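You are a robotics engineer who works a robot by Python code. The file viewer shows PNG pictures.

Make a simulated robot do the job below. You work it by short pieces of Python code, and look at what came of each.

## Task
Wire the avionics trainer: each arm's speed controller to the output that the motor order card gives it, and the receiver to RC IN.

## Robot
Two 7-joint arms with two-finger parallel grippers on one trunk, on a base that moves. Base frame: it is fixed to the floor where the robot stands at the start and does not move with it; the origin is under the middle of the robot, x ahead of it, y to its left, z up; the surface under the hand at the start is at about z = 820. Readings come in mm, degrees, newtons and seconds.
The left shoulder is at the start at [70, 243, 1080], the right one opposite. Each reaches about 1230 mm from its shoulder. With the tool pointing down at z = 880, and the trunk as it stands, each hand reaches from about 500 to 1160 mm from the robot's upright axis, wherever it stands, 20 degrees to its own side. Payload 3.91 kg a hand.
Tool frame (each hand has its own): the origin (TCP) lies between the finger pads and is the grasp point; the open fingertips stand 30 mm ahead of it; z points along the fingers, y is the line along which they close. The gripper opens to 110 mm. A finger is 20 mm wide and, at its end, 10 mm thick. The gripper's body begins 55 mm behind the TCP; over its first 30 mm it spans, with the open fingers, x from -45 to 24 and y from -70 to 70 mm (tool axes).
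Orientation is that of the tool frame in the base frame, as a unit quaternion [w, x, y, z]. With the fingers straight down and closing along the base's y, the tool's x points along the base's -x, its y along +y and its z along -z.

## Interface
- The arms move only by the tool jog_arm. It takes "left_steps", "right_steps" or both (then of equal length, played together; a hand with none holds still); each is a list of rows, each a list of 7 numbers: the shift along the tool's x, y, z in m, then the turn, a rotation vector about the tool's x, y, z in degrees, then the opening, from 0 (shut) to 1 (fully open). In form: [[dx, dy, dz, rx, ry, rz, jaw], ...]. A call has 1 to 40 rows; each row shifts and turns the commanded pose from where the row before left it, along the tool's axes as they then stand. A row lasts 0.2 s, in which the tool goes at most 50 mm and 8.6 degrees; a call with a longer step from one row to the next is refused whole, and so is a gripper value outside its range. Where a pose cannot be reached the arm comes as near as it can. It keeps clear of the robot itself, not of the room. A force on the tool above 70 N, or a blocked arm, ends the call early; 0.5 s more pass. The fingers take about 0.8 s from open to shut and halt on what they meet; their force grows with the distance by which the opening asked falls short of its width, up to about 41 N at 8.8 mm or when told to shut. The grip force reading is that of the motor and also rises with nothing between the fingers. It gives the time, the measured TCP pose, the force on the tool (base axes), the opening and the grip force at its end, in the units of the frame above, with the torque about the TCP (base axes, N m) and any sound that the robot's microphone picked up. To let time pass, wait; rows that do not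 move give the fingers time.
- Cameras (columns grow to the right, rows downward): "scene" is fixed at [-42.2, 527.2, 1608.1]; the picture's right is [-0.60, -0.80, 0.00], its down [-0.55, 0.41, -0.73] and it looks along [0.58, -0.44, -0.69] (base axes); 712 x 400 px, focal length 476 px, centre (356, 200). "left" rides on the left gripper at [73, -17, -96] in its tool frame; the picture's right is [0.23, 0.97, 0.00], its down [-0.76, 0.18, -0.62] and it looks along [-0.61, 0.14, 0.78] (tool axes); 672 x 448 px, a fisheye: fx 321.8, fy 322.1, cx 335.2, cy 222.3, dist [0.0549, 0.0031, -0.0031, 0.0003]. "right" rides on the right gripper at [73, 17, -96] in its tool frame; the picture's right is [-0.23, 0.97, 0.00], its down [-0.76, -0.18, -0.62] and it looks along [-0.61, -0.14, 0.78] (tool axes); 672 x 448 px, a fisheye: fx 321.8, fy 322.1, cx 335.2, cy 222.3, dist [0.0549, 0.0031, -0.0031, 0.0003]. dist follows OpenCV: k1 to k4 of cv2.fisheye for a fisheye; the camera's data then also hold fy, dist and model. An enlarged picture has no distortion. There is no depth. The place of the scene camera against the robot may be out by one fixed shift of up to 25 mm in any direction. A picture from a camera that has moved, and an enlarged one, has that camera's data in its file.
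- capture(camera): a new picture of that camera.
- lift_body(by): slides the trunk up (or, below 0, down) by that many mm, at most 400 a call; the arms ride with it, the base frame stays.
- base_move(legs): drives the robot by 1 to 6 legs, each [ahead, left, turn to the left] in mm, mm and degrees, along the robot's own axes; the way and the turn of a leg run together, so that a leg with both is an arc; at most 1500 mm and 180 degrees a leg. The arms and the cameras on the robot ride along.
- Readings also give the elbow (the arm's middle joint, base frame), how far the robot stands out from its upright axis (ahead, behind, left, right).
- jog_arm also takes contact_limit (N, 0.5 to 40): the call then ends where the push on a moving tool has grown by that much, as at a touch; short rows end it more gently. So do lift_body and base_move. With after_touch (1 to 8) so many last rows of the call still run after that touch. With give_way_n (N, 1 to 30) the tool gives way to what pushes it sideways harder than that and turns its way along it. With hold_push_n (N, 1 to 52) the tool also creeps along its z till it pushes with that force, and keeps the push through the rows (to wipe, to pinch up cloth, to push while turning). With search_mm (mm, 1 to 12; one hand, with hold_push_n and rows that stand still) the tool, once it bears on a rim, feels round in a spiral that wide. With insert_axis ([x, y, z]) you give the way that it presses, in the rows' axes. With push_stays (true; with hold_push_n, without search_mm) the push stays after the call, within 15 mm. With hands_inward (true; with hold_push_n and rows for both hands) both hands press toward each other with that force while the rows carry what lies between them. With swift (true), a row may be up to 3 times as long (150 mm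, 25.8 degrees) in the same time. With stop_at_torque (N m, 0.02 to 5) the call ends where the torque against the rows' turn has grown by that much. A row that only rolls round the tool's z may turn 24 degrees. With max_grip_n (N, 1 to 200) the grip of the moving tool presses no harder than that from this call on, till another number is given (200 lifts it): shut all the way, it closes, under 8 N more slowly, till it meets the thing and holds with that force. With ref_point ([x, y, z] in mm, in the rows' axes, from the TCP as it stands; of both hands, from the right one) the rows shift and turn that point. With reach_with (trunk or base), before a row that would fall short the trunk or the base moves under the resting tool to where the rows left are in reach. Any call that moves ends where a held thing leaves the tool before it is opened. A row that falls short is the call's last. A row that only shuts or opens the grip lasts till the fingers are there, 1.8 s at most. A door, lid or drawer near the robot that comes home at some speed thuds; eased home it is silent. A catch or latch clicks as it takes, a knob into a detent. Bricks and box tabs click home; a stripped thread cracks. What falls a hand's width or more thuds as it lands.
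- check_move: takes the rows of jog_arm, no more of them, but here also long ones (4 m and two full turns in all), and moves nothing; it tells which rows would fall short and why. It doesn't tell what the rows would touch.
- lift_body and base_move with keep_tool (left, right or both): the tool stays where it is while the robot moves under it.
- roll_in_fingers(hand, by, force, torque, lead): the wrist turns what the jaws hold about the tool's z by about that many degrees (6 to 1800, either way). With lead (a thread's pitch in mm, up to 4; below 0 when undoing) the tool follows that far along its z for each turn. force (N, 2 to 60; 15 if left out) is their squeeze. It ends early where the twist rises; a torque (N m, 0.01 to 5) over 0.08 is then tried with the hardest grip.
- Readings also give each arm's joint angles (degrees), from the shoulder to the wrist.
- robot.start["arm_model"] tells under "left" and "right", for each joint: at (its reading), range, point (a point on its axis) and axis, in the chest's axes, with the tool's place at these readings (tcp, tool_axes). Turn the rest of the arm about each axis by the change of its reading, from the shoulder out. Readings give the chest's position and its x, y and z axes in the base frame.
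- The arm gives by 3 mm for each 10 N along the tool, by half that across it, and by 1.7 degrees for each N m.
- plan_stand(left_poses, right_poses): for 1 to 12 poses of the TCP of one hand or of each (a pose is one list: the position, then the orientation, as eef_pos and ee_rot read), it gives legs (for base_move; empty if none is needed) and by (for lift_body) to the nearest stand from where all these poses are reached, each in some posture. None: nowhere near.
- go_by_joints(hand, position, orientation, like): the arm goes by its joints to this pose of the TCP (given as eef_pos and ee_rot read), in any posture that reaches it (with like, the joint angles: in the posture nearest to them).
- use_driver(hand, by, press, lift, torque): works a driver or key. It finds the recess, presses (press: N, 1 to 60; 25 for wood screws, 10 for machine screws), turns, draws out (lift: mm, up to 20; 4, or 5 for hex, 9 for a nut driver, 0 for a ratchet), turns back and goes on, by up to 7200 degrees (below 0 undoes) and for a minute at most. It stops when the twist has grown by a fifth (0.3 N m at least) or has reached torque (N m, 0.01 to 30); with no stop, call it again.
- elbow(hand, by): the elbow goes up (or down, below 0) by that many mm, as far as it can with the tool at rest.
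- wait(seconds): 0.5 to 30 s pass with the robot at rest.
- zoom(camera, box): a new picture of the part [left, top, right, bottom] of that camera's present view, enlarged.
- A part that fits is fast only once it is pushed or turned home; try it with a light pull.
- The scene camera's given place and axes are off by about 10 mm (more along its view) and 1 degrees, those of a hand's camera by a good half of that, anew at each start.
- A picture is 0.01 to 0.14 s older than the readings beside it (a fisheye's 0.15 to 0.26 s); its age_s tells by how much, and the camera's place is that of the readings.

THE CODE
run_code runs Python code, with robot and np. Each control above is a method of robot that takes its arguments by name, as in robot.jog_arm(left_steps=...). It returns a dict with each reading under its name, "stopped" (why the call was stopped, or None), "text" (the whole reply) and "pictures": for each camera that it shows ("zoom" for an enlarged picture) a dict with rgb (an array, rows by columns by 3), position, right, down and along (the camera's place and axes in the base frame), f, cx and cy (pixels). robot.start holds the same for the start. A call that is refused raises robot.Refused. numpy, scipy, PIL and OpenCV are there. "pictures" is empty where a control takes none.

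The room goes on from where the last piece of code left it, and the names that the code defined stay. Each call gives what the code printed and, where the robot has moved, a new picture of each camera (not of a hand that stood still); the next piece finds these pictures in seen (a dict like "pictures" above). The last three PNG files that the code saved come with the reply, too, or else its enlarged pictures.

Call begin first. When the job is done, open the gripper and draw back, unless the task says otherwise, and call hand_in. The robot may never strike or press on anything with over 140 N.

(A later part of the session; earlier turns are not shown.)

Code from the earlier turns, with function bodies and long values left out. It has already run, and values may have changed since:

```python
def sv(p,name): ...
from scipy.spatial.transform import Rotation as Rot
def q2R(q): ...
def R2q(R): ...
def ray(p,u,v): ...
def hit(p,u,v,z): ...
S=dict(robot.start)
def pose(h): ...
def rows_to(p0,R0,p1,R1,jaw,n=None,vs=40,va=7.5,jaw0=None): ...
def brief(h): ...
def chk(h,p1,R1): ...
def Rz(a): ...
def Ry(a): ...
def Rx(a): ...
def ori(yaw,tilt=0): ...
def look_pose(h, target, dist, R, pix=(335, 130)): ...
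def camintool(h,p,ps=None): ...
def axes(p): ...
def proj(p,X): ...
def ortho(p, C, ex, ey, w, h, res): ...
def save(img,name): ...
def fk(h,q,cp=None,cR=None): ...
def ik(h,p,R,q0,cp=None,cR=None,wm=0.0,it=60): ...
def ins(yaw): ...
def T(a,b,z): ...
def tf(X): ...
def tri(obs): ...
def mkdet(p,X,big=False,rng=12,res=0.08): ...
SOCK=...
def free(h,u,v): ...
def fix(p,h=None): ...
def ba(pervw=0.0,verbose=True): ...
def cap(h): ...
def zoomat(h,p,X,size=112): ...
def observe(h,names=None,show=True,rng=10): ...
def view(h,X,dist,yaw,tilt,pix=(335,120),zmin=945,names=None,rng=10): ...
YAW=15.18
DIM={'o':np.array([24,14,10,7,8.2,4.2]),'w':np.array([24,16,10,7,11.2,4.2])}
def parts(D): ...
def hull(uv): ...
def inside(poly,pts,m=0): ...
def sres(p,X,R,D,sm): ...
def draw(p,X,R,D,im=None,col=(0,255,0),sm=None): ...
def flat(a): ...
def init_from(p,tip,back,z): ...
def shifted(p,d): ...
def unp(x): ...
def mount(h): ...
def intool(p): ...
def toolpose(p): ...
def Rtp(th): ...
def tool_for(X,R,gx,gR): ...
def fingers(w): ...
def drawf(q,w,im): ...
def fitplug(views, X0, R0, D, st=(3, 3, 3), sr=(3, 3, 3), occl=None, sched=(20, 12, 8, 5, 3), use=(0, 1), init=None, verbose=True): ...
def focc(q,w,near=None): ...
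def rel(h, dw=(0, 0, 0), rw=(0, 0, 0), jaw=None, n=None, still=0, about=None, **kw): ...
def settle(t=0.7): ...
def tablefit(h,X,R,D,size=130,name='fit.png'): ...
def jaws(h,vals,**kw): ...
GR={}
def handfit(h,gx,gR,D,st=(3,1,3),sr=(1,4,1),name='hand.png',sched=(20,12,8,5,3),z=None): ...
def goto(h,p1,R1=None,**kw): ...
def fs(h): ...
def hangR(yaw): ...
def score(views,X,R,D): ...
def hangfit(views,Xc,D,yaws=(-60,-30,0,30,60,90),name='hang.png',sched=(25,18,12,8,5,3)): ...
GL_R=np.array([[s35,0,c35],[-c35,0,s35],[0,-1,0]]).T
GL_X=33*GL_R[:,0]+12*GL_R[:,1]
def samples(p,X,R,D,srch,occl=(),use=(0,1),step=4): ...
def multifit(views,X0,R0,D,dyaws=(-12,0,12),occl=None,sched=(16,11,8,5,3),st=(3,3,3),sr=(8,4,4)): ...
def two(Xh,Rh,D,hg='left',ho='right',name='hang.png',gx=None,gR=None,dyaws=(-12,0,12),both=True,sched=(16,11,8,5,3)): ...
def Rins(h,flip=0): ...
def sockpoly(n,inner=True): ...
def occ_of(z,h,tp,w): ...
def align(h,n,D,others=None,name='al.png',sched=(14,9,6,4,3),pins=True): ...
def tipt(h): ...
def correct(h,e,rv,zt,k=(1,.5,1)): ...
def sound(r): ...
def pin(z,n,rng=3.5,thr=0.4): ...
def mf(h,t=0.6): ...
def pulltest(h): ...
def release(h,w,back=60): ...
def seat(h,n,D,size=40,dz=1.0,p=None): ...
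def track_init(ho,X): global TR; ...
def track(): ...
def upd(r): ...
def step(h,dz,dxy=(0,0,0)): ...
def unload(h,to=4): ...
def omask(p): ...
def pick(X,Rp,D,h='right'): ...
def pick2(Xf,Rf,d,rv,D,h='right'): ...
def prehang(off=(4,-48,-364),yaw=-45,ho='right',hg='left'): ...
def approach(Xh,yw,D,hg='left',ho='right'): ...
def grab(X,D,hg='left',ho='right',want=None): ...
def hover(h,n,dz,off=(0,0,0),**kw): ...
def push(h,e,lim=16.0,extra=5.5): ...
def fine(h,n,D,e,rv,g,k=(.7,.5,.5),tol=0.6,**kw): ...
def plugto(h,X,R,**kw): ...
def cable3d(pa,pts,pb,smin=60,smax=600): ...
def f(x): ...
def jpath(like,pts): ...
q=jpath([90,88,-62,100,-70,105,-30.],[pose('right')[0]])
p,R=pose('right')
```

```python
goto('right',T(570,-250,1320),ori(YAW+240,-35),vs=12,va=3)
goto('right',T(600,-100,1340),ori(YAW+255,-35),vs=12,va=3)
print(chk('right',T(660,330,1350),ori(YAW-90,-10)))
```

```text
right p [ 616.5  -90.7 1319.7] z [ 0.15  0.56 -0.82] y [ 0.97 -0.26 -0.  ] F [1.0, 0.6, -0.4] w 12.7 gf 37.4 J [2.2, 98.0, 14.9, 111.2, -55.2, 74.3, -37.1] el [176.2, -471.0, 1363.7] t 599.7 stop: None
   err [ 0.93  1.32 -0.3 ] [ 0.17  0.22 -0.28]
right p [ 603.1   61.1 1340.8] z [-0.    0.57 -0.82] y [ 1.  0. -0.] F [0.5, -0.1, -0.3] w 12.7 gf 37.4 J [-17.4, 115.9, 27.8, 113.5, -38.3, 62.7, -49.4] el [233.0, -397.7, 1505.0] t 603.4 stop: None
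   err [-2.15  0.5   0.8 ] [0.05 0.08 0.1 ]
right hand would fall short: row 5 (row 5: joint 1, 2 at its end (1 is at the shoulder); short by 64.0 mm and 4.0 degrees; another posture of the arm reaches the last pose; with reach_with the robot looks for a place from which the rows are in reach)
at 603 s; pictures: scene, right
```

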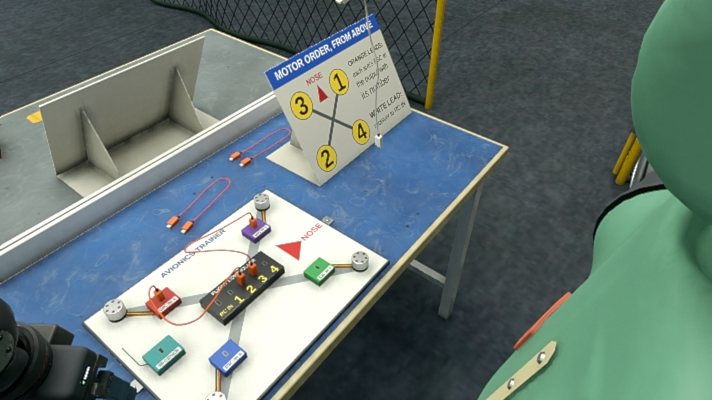

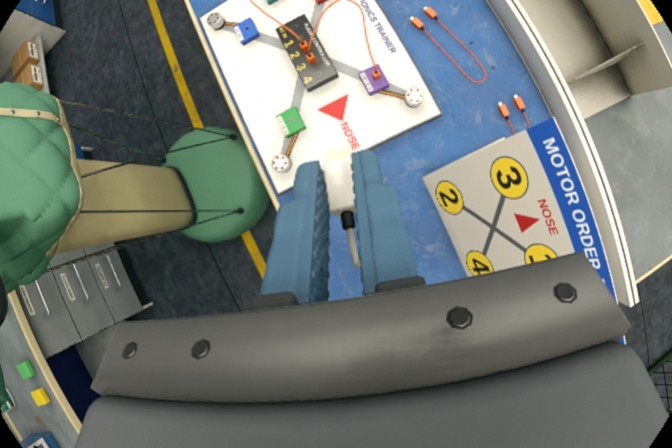

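```python
goto('right',T(500,-390,1300),ori(YAW+230,-35),vs=15,va=3)
for k in range(6):
    el=S['right_elbow'][2]
    if el>1110: upd(robot.elbow(hand='right',by=float(max(-300,1080-el))));print('  elbow',S['right_joint angles'],S['right_elbow'])
    p,R=pose('right');goto('right',p+T(20,38,0),R,n=1)
    if S['right_joint angles'][0]>55: break
print(chk('right',T(660,330,1350),ori(YAW-90,-10)))
```

```text
right p [ 587.5 -247.5 1299.6] z [ 0.24  0.52 -0.82] y [ 0.91 -0.42  0.  ] F [-0.5, 0.5, -0.1] w 12.7 gf 37.4 J [3.7, 70.7, 36.8, 107.7, -76.4, 104.6, -30.9] el [181.5, -453.1, 1121.2] t 610.7 stop: None
   err [ 2.82 -2.03 -0.4 ] [ 0.04 -0.08  0.05]
  elbow [13.5, 65.5, 32.9, 107.7, -80.4, 111.3, -29.4] [211.5, -425.8, 1084.9]
right p [ 595.7 -205.4 1301.1] z [ 0.24  0.52 -0.82] y [ 0.91 -0.42 -0.  ] F [-0.5, -0.7, -0.5] w 12.7 gf 37.2 J [8.3, 71.9, 30.2, 109.9, -76.2, 101.5, -27.4] el [191.9, -451.8, 1131.2] t 612.5 stop: None
   err [-1.15 -0.91  0.2 ] [0. 0. 0.]
  elbow [17.5, 65.3, 27.3, 110.1, -80.9, 109.2, -25.8] [224.3, -418.2, 1085.2]
right p [ 603.9 -164.  1300.2] z [ 0.24  0.52 -0.82] y [ 0.91 -0.42  0.  ] F [-0.5, -0.6, 0.1] w 12.7 gf 37.6 J [14.7, 72.7, 21.8, 111.8, -76.6, 98.4, -23.9] el [208.1, -447.3, 1140.4] t 614.6 stop: None
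   err [ 0.15  0.59 -1.8 ] [0. 0. 0.]
  elbow [22.3, 65.6, 20.4, 111.9, -81.2, 106.5, -22.2] [244.5, -415.3, 1094.8]
right p [ 613.7 -119.6 1299.4] z [ 0.24  0.52 -0.82] y [ 0.91 -0.42  0.  ] F [0.1, -0.6, -1.1] w 12.7 gf 37.5 J [23.4, 72.6, 11.3, 113.4, -77.7, 95.9, -20.3] el [232.9, -438.6, 1146.2] t 616.6 stop: None
   err [ 1.05  2.39 -2.  ] [0. 0. 0.]
  elbow [28.4, 64.3, 13.1, 113.4, -82.7, 105.1, -18.7] [270.8, -403.7, 1093.0]
right p [ 623.3  -79.5 1301.1] z [ 0.24  0.52 -0.82] y [ 0.91 -0.42  0.  ] F [0.1, -0.9, 0.2] w 12.7 gf 36.9 J [33.0, 69.6, 2.3, 114.4, -80.4, 96.6, -16.4] el [269.1, -416.3, 1141.6] t 618.6 stop: None
   err [ 0.15 -0.41  2.  ] [0. 0. 0.]
  elbow [34.7, 60.7, 7.2, 114.4, -85.6, 106.0, -15.2] [303.1, -378.1, 1085.1]
right p [ 632.7  -36.2 1297.7] z [ 0.24  0.52 -0.82] y [ 0.91 -0.42  0.  ] F [0.5, 0.2, 0.1] w 12.7 gf 37.1 J [40.0, 64.3, -3.6, 115.1, -84.4, 98.8, -12.5] el [307.2, -385.1, 1119.6] t 621.2 stop: None
   err [-0.35  1.09 -3.1 ] [0. 0. 0.]
  elbow [39.4, 58.4, 1.0, 115.1, -87.8, 104.9, -12.2] [323.7, -357.0, 1082.7]
right p [ 643.     8.2 1298.9] z [ 0.24  0.52 -0.82] y [ 0.91 -0.42  0.  ] F [-0.6, 0.0, 0.1] w 12.7 gf 36.8 J [46.1, 61.3, -10.2, 115.3, -86.8, 98.6, -9.1] el [338.0, -362.5, 1118.2] t 622.8 stop: None
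   err [-2.35  2.99  3.3 ] [-0.03 -0.15 -0.05]
every row is in reach
at 623 s; pictures: scene, right
```

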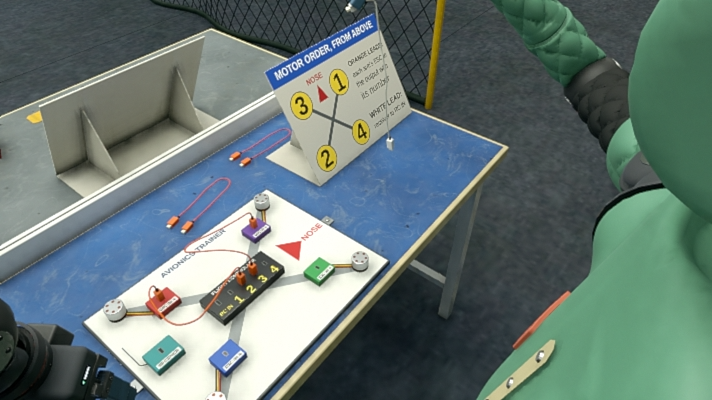

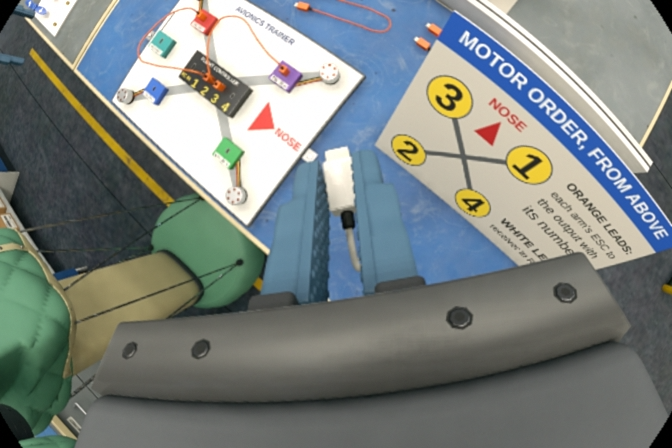

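```python
goto('right',T(620,-20,1360),ori(YAW+260,-20),vs=12,va=3)
goto('right',T(640,310,1360),ori(YAW-90,-10),vs=10,va=3)
z,zr,Xe=prehang(yaw=-60)
```

```text
right p [ 601.2  141.5 1361.1] z [-0.03  0.34 -0.94] y [1.   0.09 0.  ] F [0.2, -0.7, 0.3] w 12.7 gf 36.7 J [81.2, 56.0, -46.6, 111.6, -72.5, 106.4, -20.4] el [433.8, -302.0, 1250.7] t 628.1 stop: None
   err [-2.4  -1.55  1.1 ] [ 0.06 -0.09 -0.01]
right p [ 538.   464.5 1358.1] z [-0.05  0.17 -0.98] y [ 0.97  0.26 -0.  ] F [0.9, 0.3, 0.0] w 12.7 gf 37.4 J [99.9, 26.7, -72.0, 102.7, -74.3, 99.6, -9.9] el [535.4, -43.6, 1377.2] t 636.1 stop: None
   err [ 1.51 -2.27 -1.9 ] [-0.04  0.16 -0.24]
left p [ 494.4  483.2 1028.1] z [ 0.41 -0.41 -0.82] y [0.71 0.7  0.  ] F [1.4, 0.1, 0.1] w 60.3 gf 0.1 J [92.7, 49.3, -104.1, 127.4, 68.6, -46.7, 25.4] el [155.9, 975.0, 1286.0] t 639.4 stop: None
   err [1.68 2.65 1.  ] [ 0.13 -0.27 -0.52]
at 644 s; pictures: scene, right, left, pre.png
```

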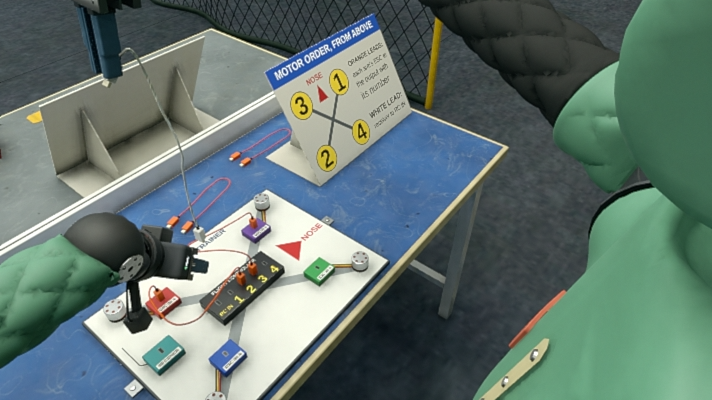

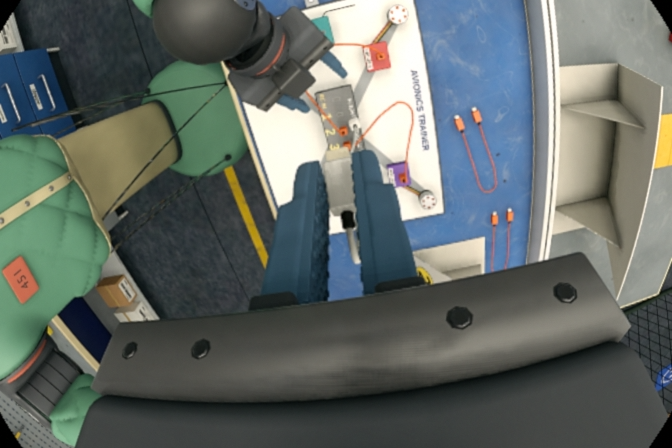

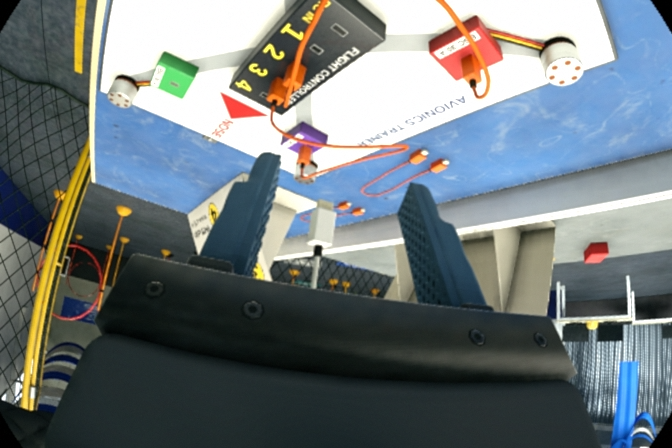

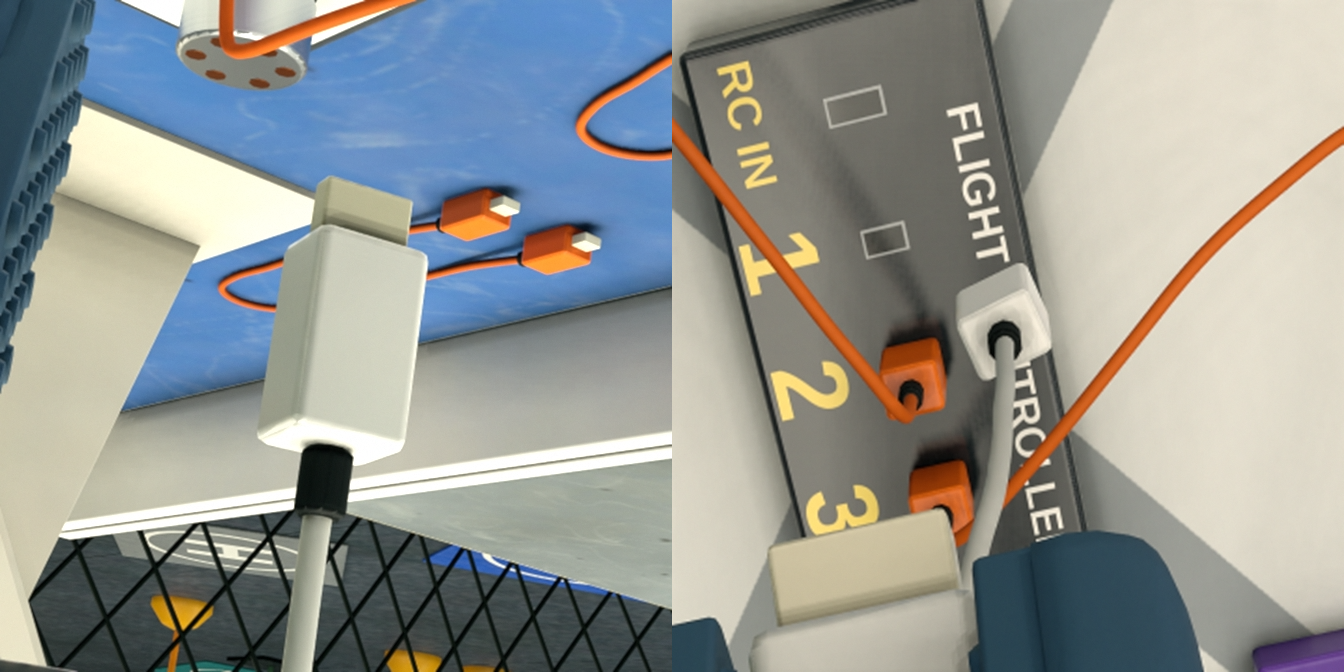

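```python
Xc,e=tri([(z,343,340),(zr,330,320)]);print(tf(Xc),e)
Xh,Rh,yw=hangfit([z,zr],Xc,DIM['w'],yaws=(0,10,20,30),name='h0.png')
```

```text
[ 644.22  263.28 1006.7 ] [1.5027424683606951, 1.5027424683606765]
fit dx [ 0.03  0.01  0.06  0.03 -0.1  -0.  ] sd [0.08 0.06 0.16 0.44 0.49 0.21] n [155, 29] med 0.25
score 149 X [642.39 263.24 996.05] a [ 0.03 -0.06 -1.  ] yaw 16.3
at 644 s; pictures: h0.png
```

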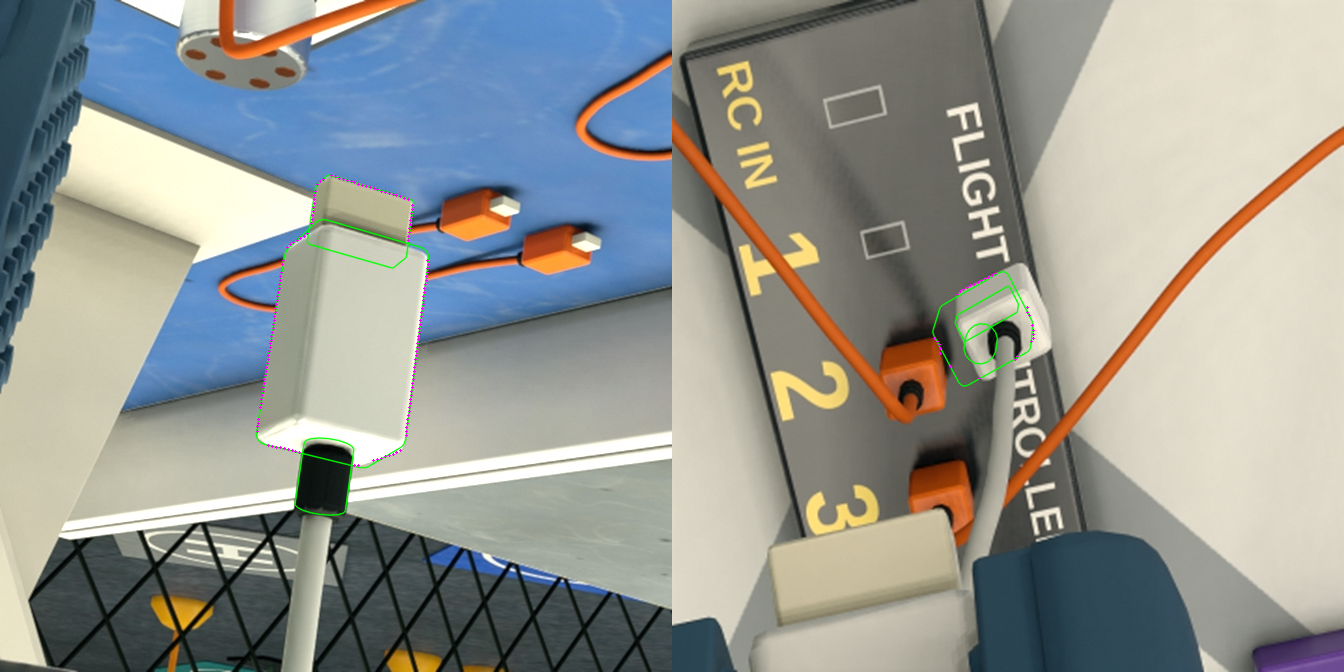

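```python
Rh0=hangR(-22);p,R=tool_for(Xh,Rh0,GL_X,GL_R);goto('left',p-80*Rh0[:,1],R,jaw=0.5,vs=15,va=5)
def approach(Xh,yw,D,hg='left',ho='right'):
    Rh0=hangR(yw);p,R=tool_for(Xh,Rh0,GL_X,GL_R)
    goto(hg,p-70*Rh0[:,1],R,jaw=0.5,vs=15,va=5)
    goto(hg,p-35*Rh0[:,1],R,jaw=0.45,vs=10);settle(1)
    X,R,d,rv=two(Xh,Rh0,D,hg,ho,dyaws=(-8,0,8),name='h0.png',sched=(30,20,12,8,5,3),both=False)
    t,Rt=pose(hg);yaw=(np.degrees(np.arctan2(R[1,1],R[0,1]))-YAW);yaw=(yaw+yw)/2
    p,Rg=tool_for(X,hangR(yaw),GL_X,GL_R)
    rel(hg,p-t,np.degrees(Rot.from_matrix(Rg@Rt.T).as_rotvec()),jaw=0.35,n=8);settle(1)
    X,R,d,rv=two(X,hangR(yaw),D,hg,ho,dyaws=(-4,0,4),both=False,sched=(25,16,10,6,3))
    return X,R
Xh,Rh=approach(Xh+T(2,0,0),16,DIM['w'])
```

```text
left p [ 461.   432.2 1029.4] z [ 0.58 -0.06 -0.81] y [0.11 0.99 0.  ] F [-0.3, 0.4, 0.5] w 55.3 gf 0.0 J [87.2, 39.7, -98.8, 135.2, 45.3, -76.6, 80.8] el [230.1, 923.8, 1245.6] t 647.9 stop: None
   err [ 1.3  -0.99  0.35] [ 0.12 -0.46  0.25]
left p [ 481.5  378.6 1030.5] z [ 0.49  0.3  -0.82] y [-0.52  0.85  0.  ] F [0.5, 0.3, 0.0] w 55.3 gf 0.2 J [83.3, 24.1, -94.8, 126.8, 49.3, -104.7, 116.3] el [326.2, 816.6, 1217.5] t 650.1 stop: None
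   err [-1.32 -1.74  1.45] [0.13 0.2  0.28]
left p [ 511.3  398.  1027.9] z [ 0.49  0.3  -0.82] y [-0.52  0.86  0.  ] F [-0.2, -0.3, 0.1] w 49.1 gf 0.0 J [83.6, 26.0, -94.6, 124.0, 48.7, -101.5, 112.1] el [316.6, 833.1, 1219.1] t 652.1 stop: None
   err [-1.47 -0.46 -1.15] [-0.03  0.34 -0.15]
inliers 131 of [177]
X [642.51 262.31 994.63] a [ 0.05  0.01 -1.  ] yaw 11.5 in tool [-18.91  -0.08  52.4 ] need [26.68 17.14  0.02] [ 1.55 -2.92 -4.26]
inliers 156 of [205]
X [640.87 261.13 998.15] a [ 0.01  0.01 -1.  ] yaw 14.3 in tool [ 8.2   0.28 31.81] need [-0.63 -0.57  2.1 ] [ 0.77 -0.27  0.78]
at 658 s; pictures: scene, left, h0.png, hang.png
```

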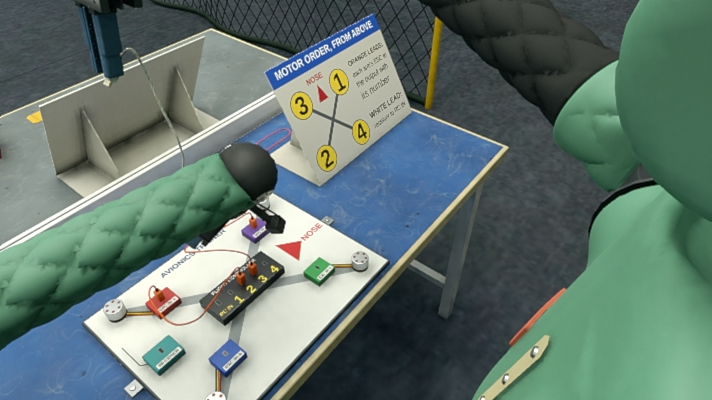

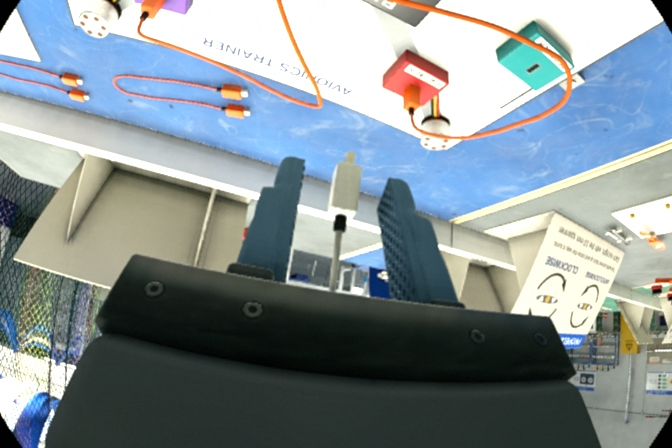

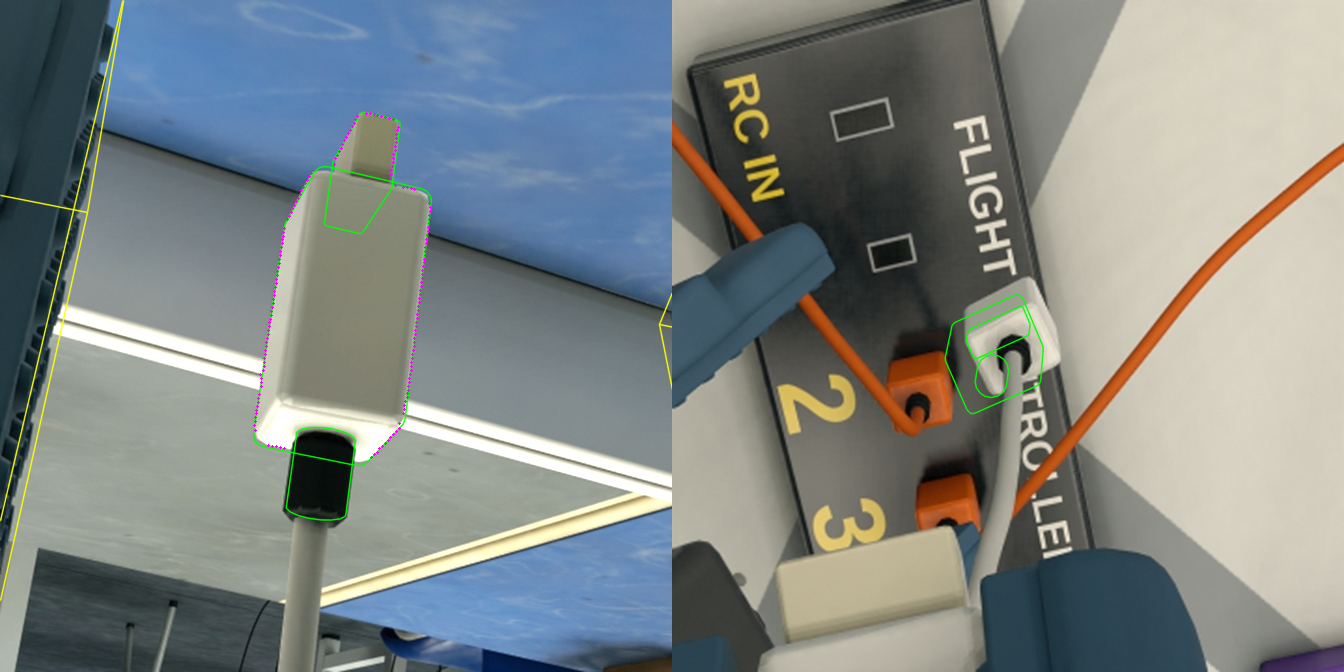

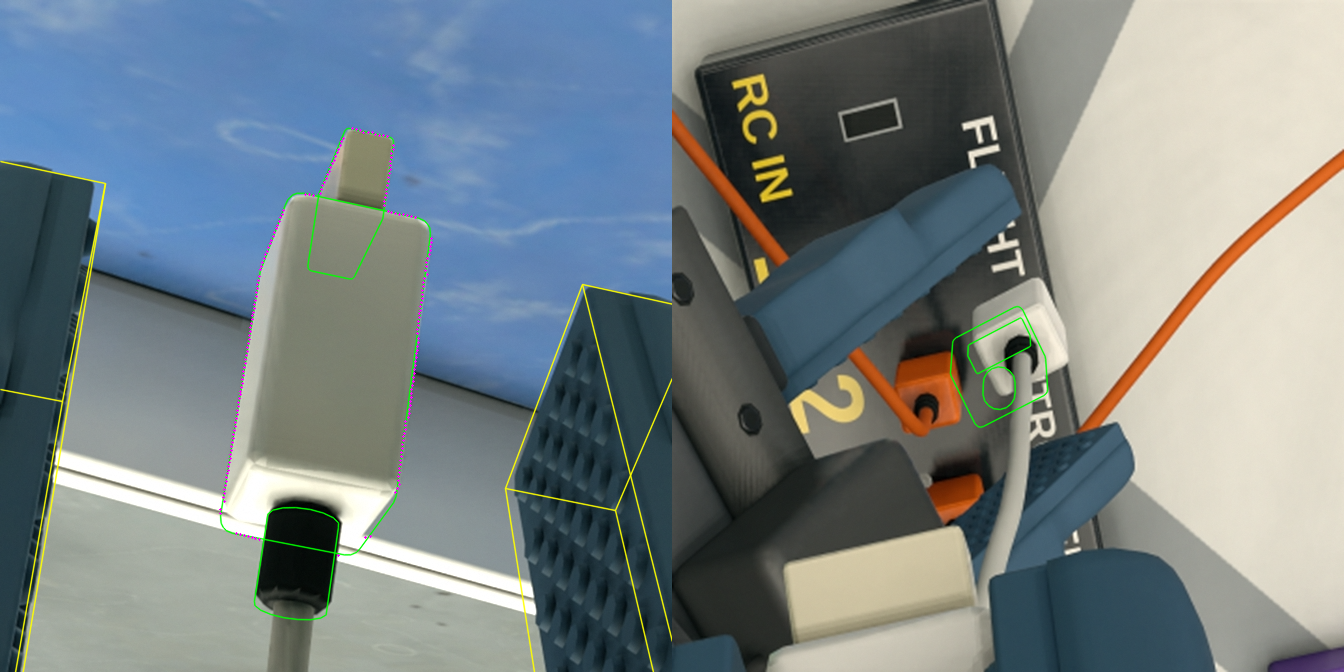

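```python
rel('left',T(1,0,1.2),n=2);settle(.5)
jaws('left',[0.26,0.18,0.08,0,0,0,0]);settle(0.6);brief('left')
GR['left']=handfit('left',GL_X,GL_R,DIM['w'],st=(3,3,1),sr=(.5,.5,2))
goto('right',T(670,330,1290),ori(YAW-90,-10),vs=15)
Rl=Rins('left');print(chk('left',T(540,330,985)-Rl@GR['left'][0],Rl))
```

```text
left p [ 540.6  415.8 1029.8] z [ 0.51  0.27 -0.82] y [-0.48  0.88 -0.  ] F [0.4, 0.5, 0.2] w 10.8 gf 37.4 J [84.4, 27.7, -94.7, 121.7, 48.0, -97.4, 107.4] el [308.1, 842.3, 1231.1] t 664.1 stop: None
fit dx [-0.65 -0.9   0.62 -0.33  0.4   0.51] sd [0.49 0.79 0.13 0.43 0.31 0.73] n [71] med 0.37
in tool [ 9.46 -0.62 32.86] a [0.566 0.007 0.824] theta 34.5
right p [ 560.   494.6 1289.6] z [-0.05  0.17 -0.99] y [ 0.96  0.26 -0.  ] F [0.1, 0.7, 0.5] w 12.7 gf 37.0 J [96.2, 24.7, -75.2, 101.3, -79.1, 96.0, -11.8] el [544.3, -22.6, 1341.7] t 665.9 stop: None
   err [-0.21  0.67 -0.4 ] [-0.1   0.03  0.16]
every row is in reach
at 666 s; pictures: scene, right, left, hand.png
```

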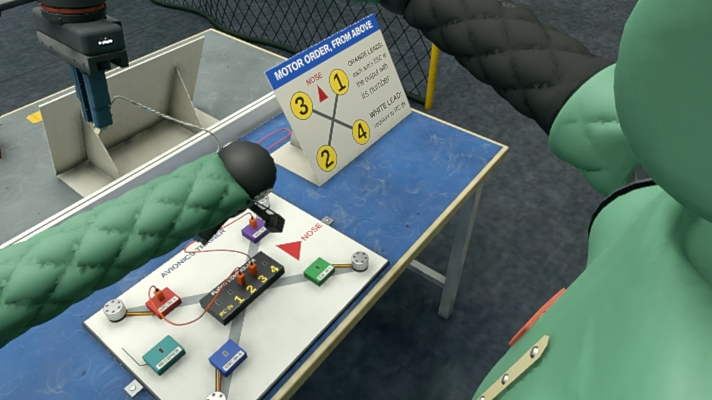

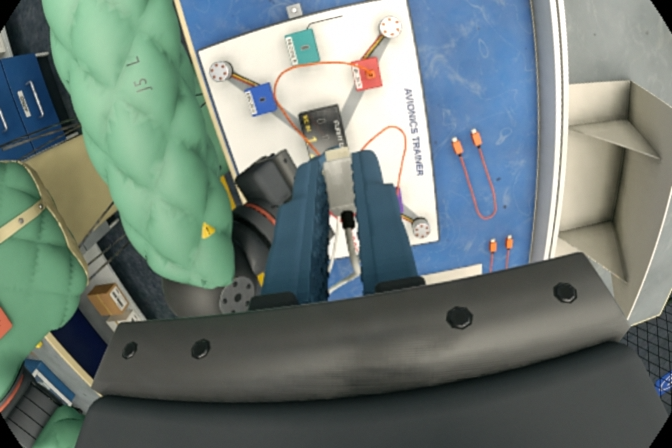

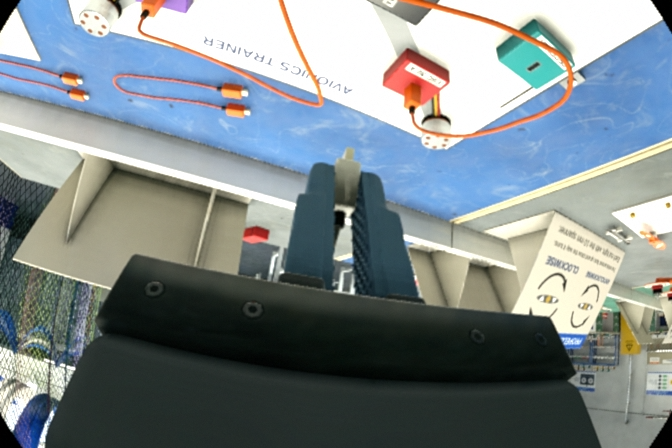

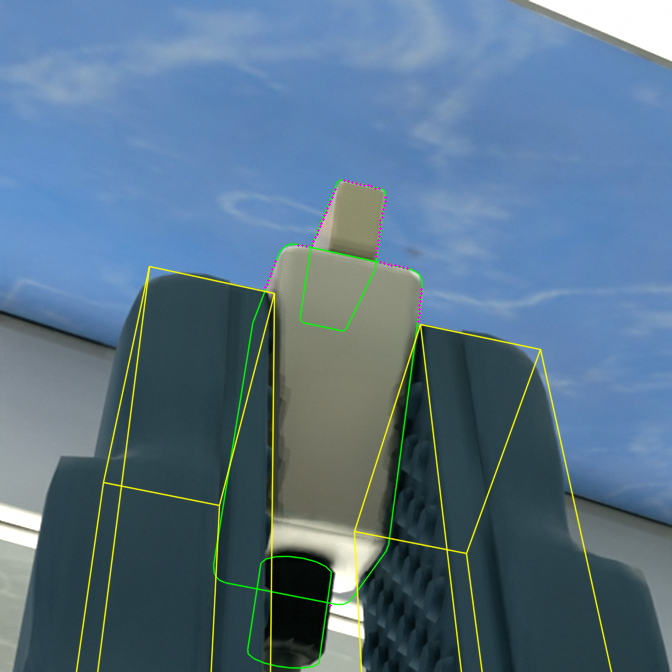

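```python
goto('right',T(670,380,1260),ori(YAW-90,-10),vs=15)
plugto('left',T(560,400,1000),ori(YAW-15,35),vs=12,va=4)
goto('right',T(660,380,1220),ori(YAW-170,0),vs=15,va=6)
plugto('left',T(520,460,985),ori(YAW-35,35),vs=12,va=4)
goto('right',T(640,385,1160),ori(YAW-230,15),vs=15,va=6)
hover('right','rx',190,vs=15,va=5)
plugto('left',T(515,460,950),ori(YAW-35,35),vs=12,va=4)
hover('right','rx',110,vs=12,va=5);settle()
```

```text
right p [ 545.6  542.6 1260.6] z [-0.04  0.17 -0.98] y [0.97 0.26 0.  ] F [-0.4, -0.6, 0.2] w 12.7 gf 37.2 J [94.9, 20.2, -76.8, 99.5, -81.8, 93.8, -9.4] el [550.1, 22.6, 1329.4] t 667.3 stop: None
   err [-1.52  0.42  0.6 ] [ 0.07 -0.07 -0.26]
left p [ 424.3  531.4 1031.3] z [ 0.57  0.   -0.82] y [-0.  1. -0.] F [-0.7, 0.2, 0.3] w 10.8 gf 37.2 J [86.4, 52.6, -98.8, 139.9, 44.5, -75.9, 79.7] el [124.2, 992.8, 1249.2] t 671.0 stop: None
   err [-0.32 -1.87 -1.05] [-0.07  0.09  0.04]
right p [ 539.4  539.7 1218.2] z [-0.01  0.   -1.  ] y [ 0.43 -0.9  -0.  ] F [0.1, 0.4, 0.3] w 12.7 gf 37.3 J [98.1, 18.7, -84.8, 99.4, -81.4, 96.2, 70.9] el [544.9, 35.7, 1354.2] t 674.2 stop: None
   err [ 1.93  0.14 -1.8 ] [0.04 0.36 0.25]
left p [ 370.   585.1 1017.6] z [ 0.54 -0.19 -0.82] y [ 0.34  0.94 -0.  ] F [0.8, 0.7, -0.3] w 10.8 gf 37.5 J [86.8, 67.1, -102.5, 143.2, 48.5, -57.9, 53.0] el [-1.6, 1033.7, 1257.5] t 676.0 stop: None
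   err [-1.18  0.64  0.25] [-0.15 -0.3   0.23]
right p [ 518.3  539.1 1157.2] z [-0.21  0.15 -0.97] y [-0.57 -0.82 -0.  ] F [0.2, 0.2, 0.3] w 12.7 gf 37.7 J [93.2, 22.1, -86.4, 101.8, -75.2, 84.2, 129.3] el [548.3, 4.3, 1312.5] t 678.7 stop: None
   err [ 1.44 -0.05 -2.8 ] [ 0.05 -0.2  -0.06]
right p [ 495.1  536.2 1073.2] z [-0.15  0.55 -0.82] y [-0.97 -0.25  0.01] F [-0.7, -0.4, -0.9] w 12.7 gf 37.1 J [82.7, 30.3, -86.7, 112.8, -90.8, 57.2, 170.6] el [539.3, -72.6, 1224.2] t 680.9 stop: None
   err [-1.59 -1.1   0.57] [ 0.06 -0.   -0.03]
left p [367.2 581.8 981.7] z [ 0.54 -0.2  -0.82] y [0.34 0.94 0.  ] F [-0.1, 0.6, 0.2] w 10.8 gf 37.3 J [83.2, 66.3, -104.2, 142.2, 43.4, -56.5, 54.0] el [1.5, 1032.5, 1243.7] t 682.0 stop: None
   err [ 0.85 -1.35 -0.65] [ 0.06  0.14 -0.21]
right p [499.  539.4 992.6] z [-0.15  0.55 -0.82] y [-0.97 -0.26  0.  ] F [0.4, -0.2, -0.3] w 12.7 gf 36.8 J [77.5, 30.0, -89.8, 110.7, -95.9, 53.4, 168.5] el [530.9, -69.9, 1177.8] t 683.8 stop: None
   err [ 2.31  2.1  -0.03] [ 0.02 -0.11  0.03]
at 685 s; pictures: scene, right, left
```

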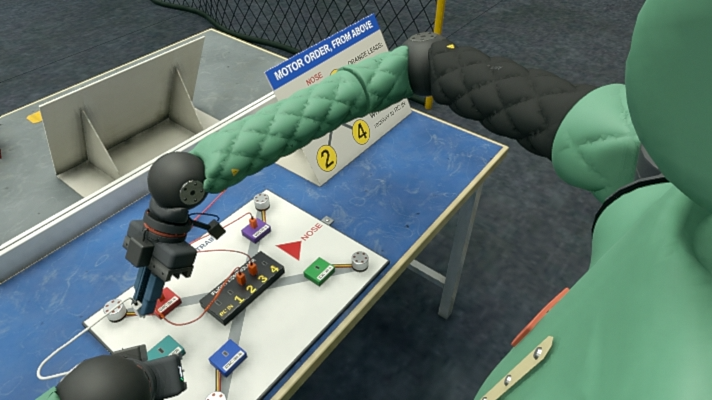

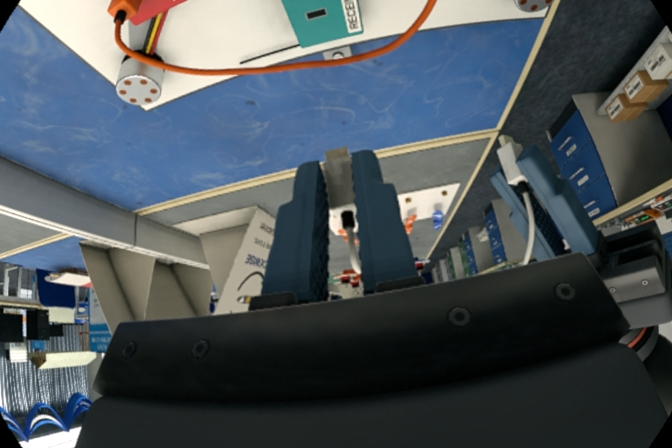

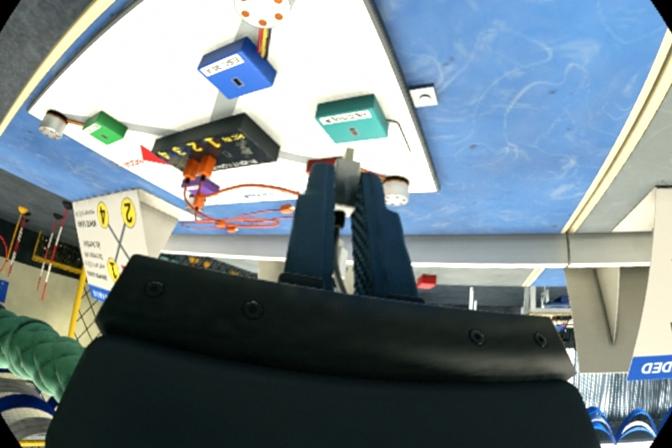

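```python
plugto('left',T(515,465,972),ori(YAW-35,35),vs=12,va=4)
hover('right','rx',60,(0,12),vs=8)
r=hover('right','rx',18,(0,12),vs=5,contact_limit=4.0);settle()
r=hover('right','rx',15,(0,0),vs=4,contact_limit=4.0);settle()
print(mf('right'))
e,rv,g=align('right','rx',DIM['w'])
```

```text
left p [ 366.6  586.5 1003.8] z [ 0.54 -0.2  -0.82] y [0.34 0.94 0.  ] F [0.4, -0.2, 0.4] w 10.8 gf 37.0 J [84.8, 67.6, -103.0, 142.9, 46.7, -57.0, 52.3] el [-7.8, 1035.8, 1254.2] t 686.0 stop: None
   err [ 1.56 -1.48 -0.55] [ 0.06  0.14 -0.21]
right p [492.  548.  941.1] z [-0.15  0.55 -0.82] y [-0.97 -0.26  0.  ] F [-0.5, -0.4, -0.6] w 12.7 gf 37.2 J [75.2, 28.6, -92.3, 108.8, -98.9, 50.7, 168.4] el [529.4, -59.0, 1152.8] t 687.7 stop: None
   err [-1.54 -0.88 -1.53] [ 0.02 -0.11  0.03]
right p [493.2 548.9 901.7] z [-0.15  0.55 -0.82] y [-0.97 -0.25  0.01] F [0.1, 0.2, 0.0] w 12.7 gf 37.3 J [72.6, 28.1, -93.2, 106.8, -100.4, 49.5, 167.0] el [522.1, -60.0, 1129.3] t 689.9 stop: None
   err [-0.34  0.02  1.07] [-0.31  0.29 -0.01]
right p [496.9 537.  897.5] z [-0.15  0.55 -0.82] y [-0.97 -0.26  0.01] F [0.1, -0.3, 0.1] w 12.7 gf 37.3 J [72.3, 29.2, -93.5, 107.2, -100.5, 48.8, 166.1] el [521.2, -67.2, 1132.7] t 691.8 stop: None
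   err [ 0.21 -0.3  -0.13] [-0.05  0.22  0.04]
[-0.2  -0.39  0.09]
pin right rx shift [ 0.01 -0.08 -0.13] score 0.86
pin left rx shift [0.07 0.02 0.09] score 0.95
fit dx [-0.34 -0.04  1.19 -0.1  -0.05  0.01] sd [0.03 0.02 0.03 0.41 0.26 0.24] n [74, 77] med 0.22
tip-socket (e1,e2,z) [ 0.08 -1.24  8.38] turn needed (e1,e2,z) [ 0.04 -0.21 -0.17] in tool [ 2.51  0.55 37.94] theta 35.0
at 693 s; pictures: scene, right, left, al.png
```

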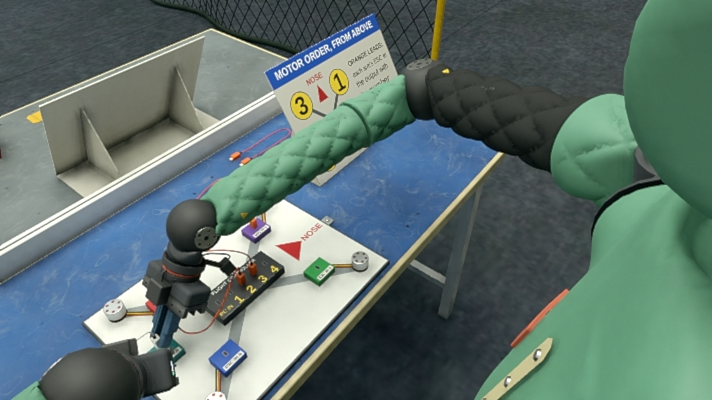

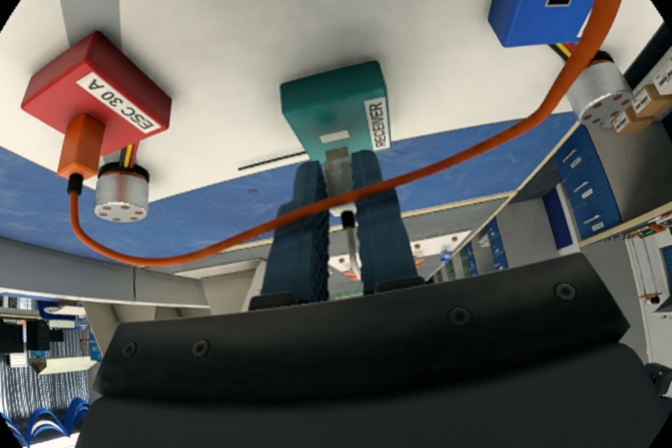

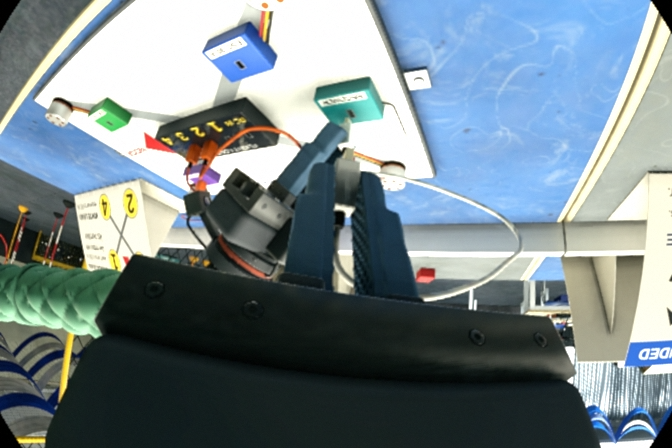

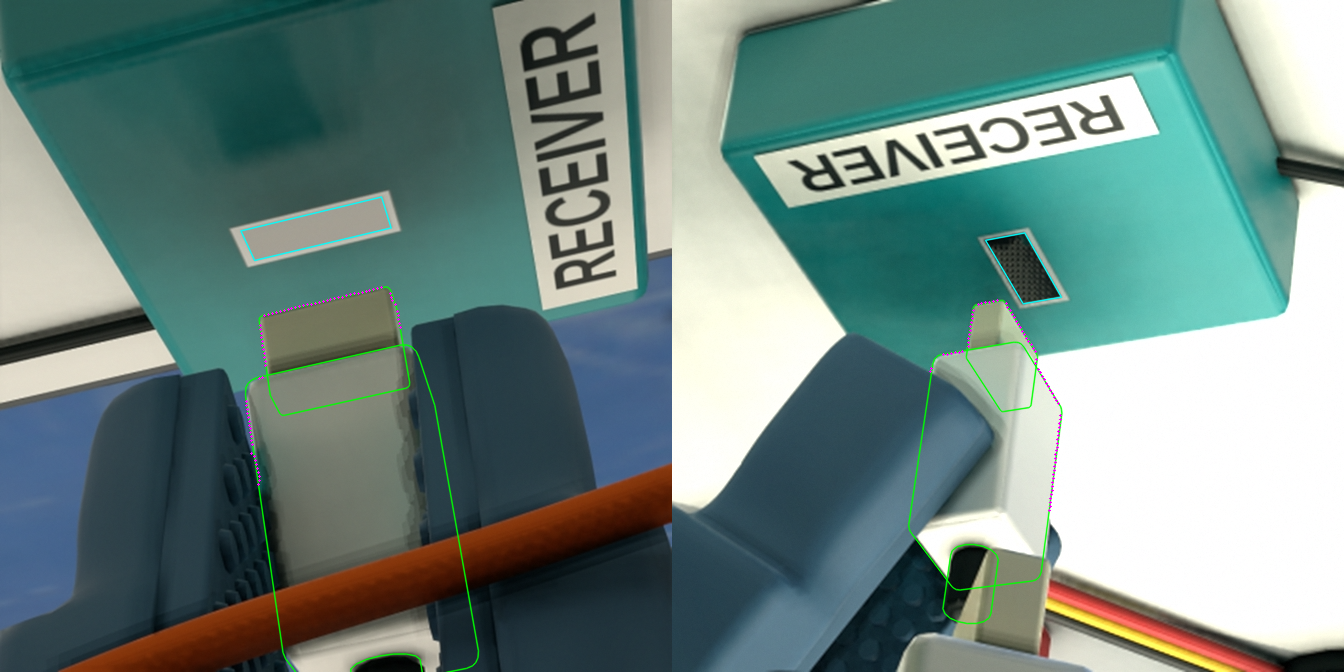

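```python
e,rv,g=fine('right','rx',DIM['w'],e,rv,g)
if np.hypot(*e[:2])<0.7: ok=push('right',e)
z=zoomat('left',cap('left'),SOCK['rx']+[0,0,8],50);save(z['rgb'],'zl.png')
```

```text
pin right rx shift [0.15 0.3  0.49] score 0.69
pin left rx shift [0.07 0.   0.09] score 0.72
fit dx [ 0.16  0.   -0.33  0.05 -0.44  0.42] sd [0.03 0.03 0.03 0.43 0.25 0.14] n [93, 76] med 0.32
tip-socket (e1,e2,z) [ 0.11 -0.2   2.91] turn needed (e1,e2,z) [ 0.41  0.32 -0.08] in tool [ 2.34  0.55 38.26] theta 35.4
  >> heard: snap
push None [(700.2, 'heard: snap')] sank 9.5 of 9.9 F [-2.91 -0.7  13.29]
at 701 s; pictures: scene, right, al.png, zl.png
```

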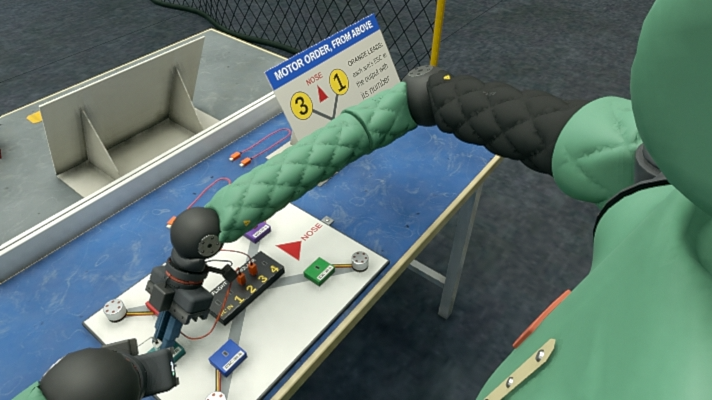

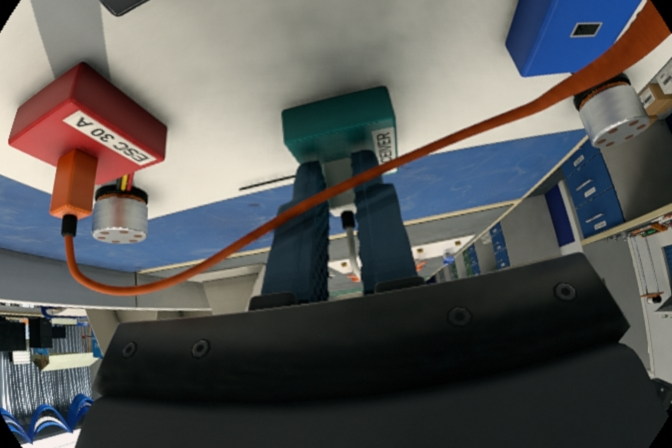

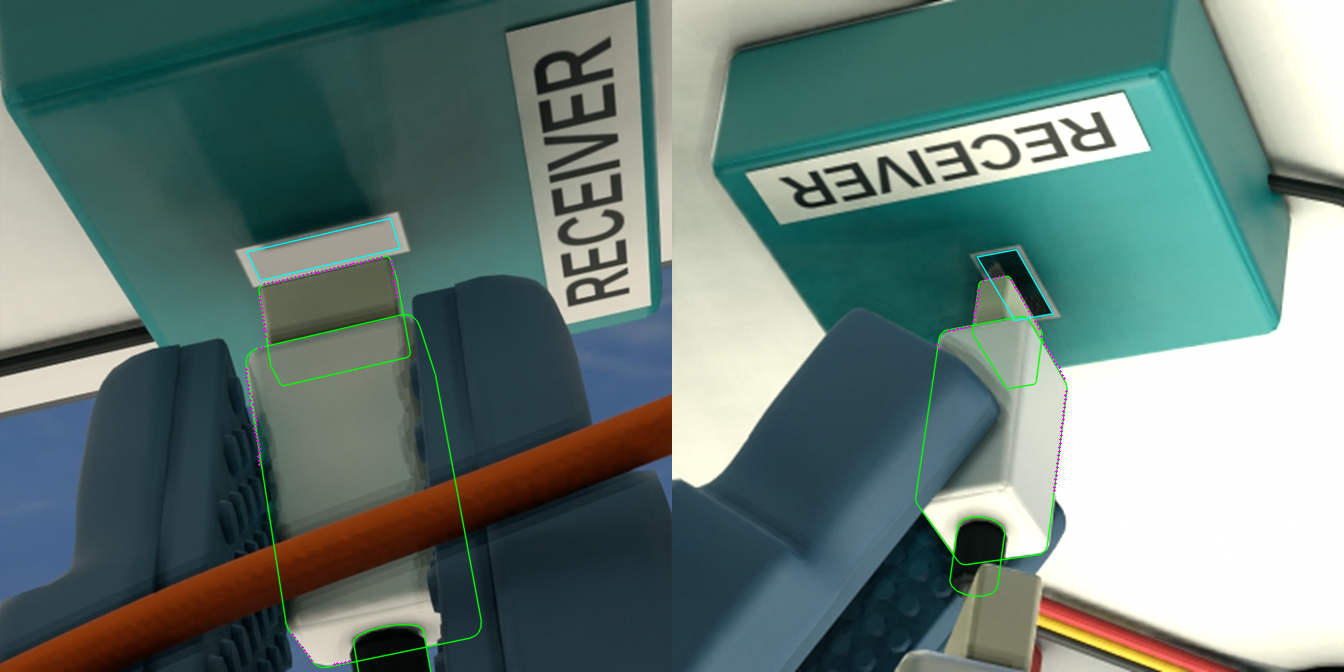

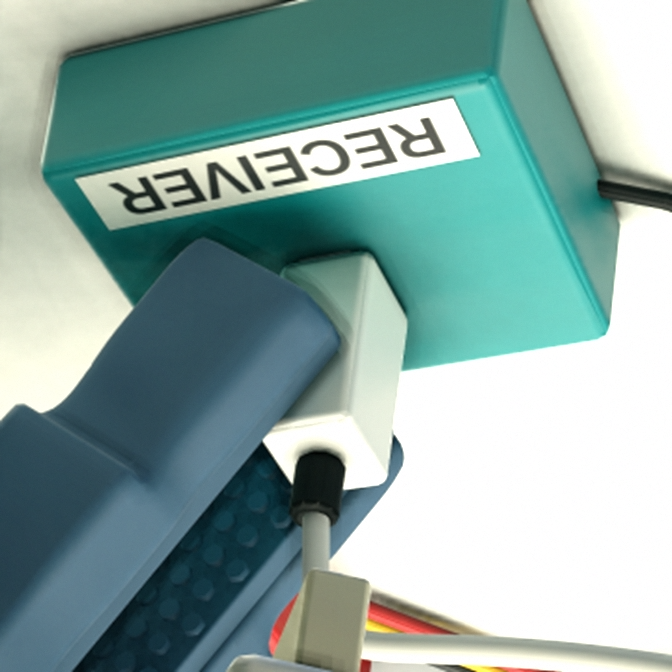

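```python
unload('right');release('right',0.28,back=15)
p,R=pose('right');goto('right',p+T(0,-10,110),R,vs=10)
goto('right',T(690,130,1060),ori(YAW+110,22),jaw=0.9,vs=25);settle(1)
z=robot.zoom(camera='scene',box=[20,200,300,400])
```

```text
dz 2.7329999999999997 z 883.2 F [1.3  0.22 6.66] 
dz 0.798 z 883.2 F [1.28 0.63 6.44] 
dz 0.7320000000000001 z 883.2 F [0.63 1.87 3.89] 
right p [496.8 530.2 892.4] z [-0.15  0.56 -0.82] y [-0.97 -0.25  0.  ] F [0.2, 0.3, 0.3] w 30.9 gf 0.1 J [72.2, 30.0, -93.8, 107.7, -101.1, 48.0, 166.4] el [517.3, -75.3, 1126.1] t 708.1 stop: None
   err [-1.39  0.9  -3.23] [0. 0. 0.]
right p [ 500.3  520.6 1003.7] z [-0.15  0.56 -0.82] y [-0.97 -0.25  0.  ] F [0.4, 0.3, 0.1] w 30.9 gf 0.0 J [79.1, 32.2, -89.9, 112.6, -94.5, 53.2, 168.7] el [530.4, -88.8, 1187.2] t 710.9 stop: None
   err [0.88 0.05 1.3 ] [0. 0. 0.]
right p [ 633.7  307.3 1061.2] z [-0.22  0.3  -0.93] y [-0.81 -0.58  0.  ] F [0.7, -0.5, -0.3] w 98.6 gf 0.1 J [84.1, 47.1, -87.0, 105.4, -76.7, 76.4, 125.3] el [487.1, -220.7, 1247.2] t 713.5 stop: None
   err [1.82 1.16 1.2 ] [-0.02  0.07  0.24]
at 714 s; pictures: scene, right, 1110_zoom.png
```

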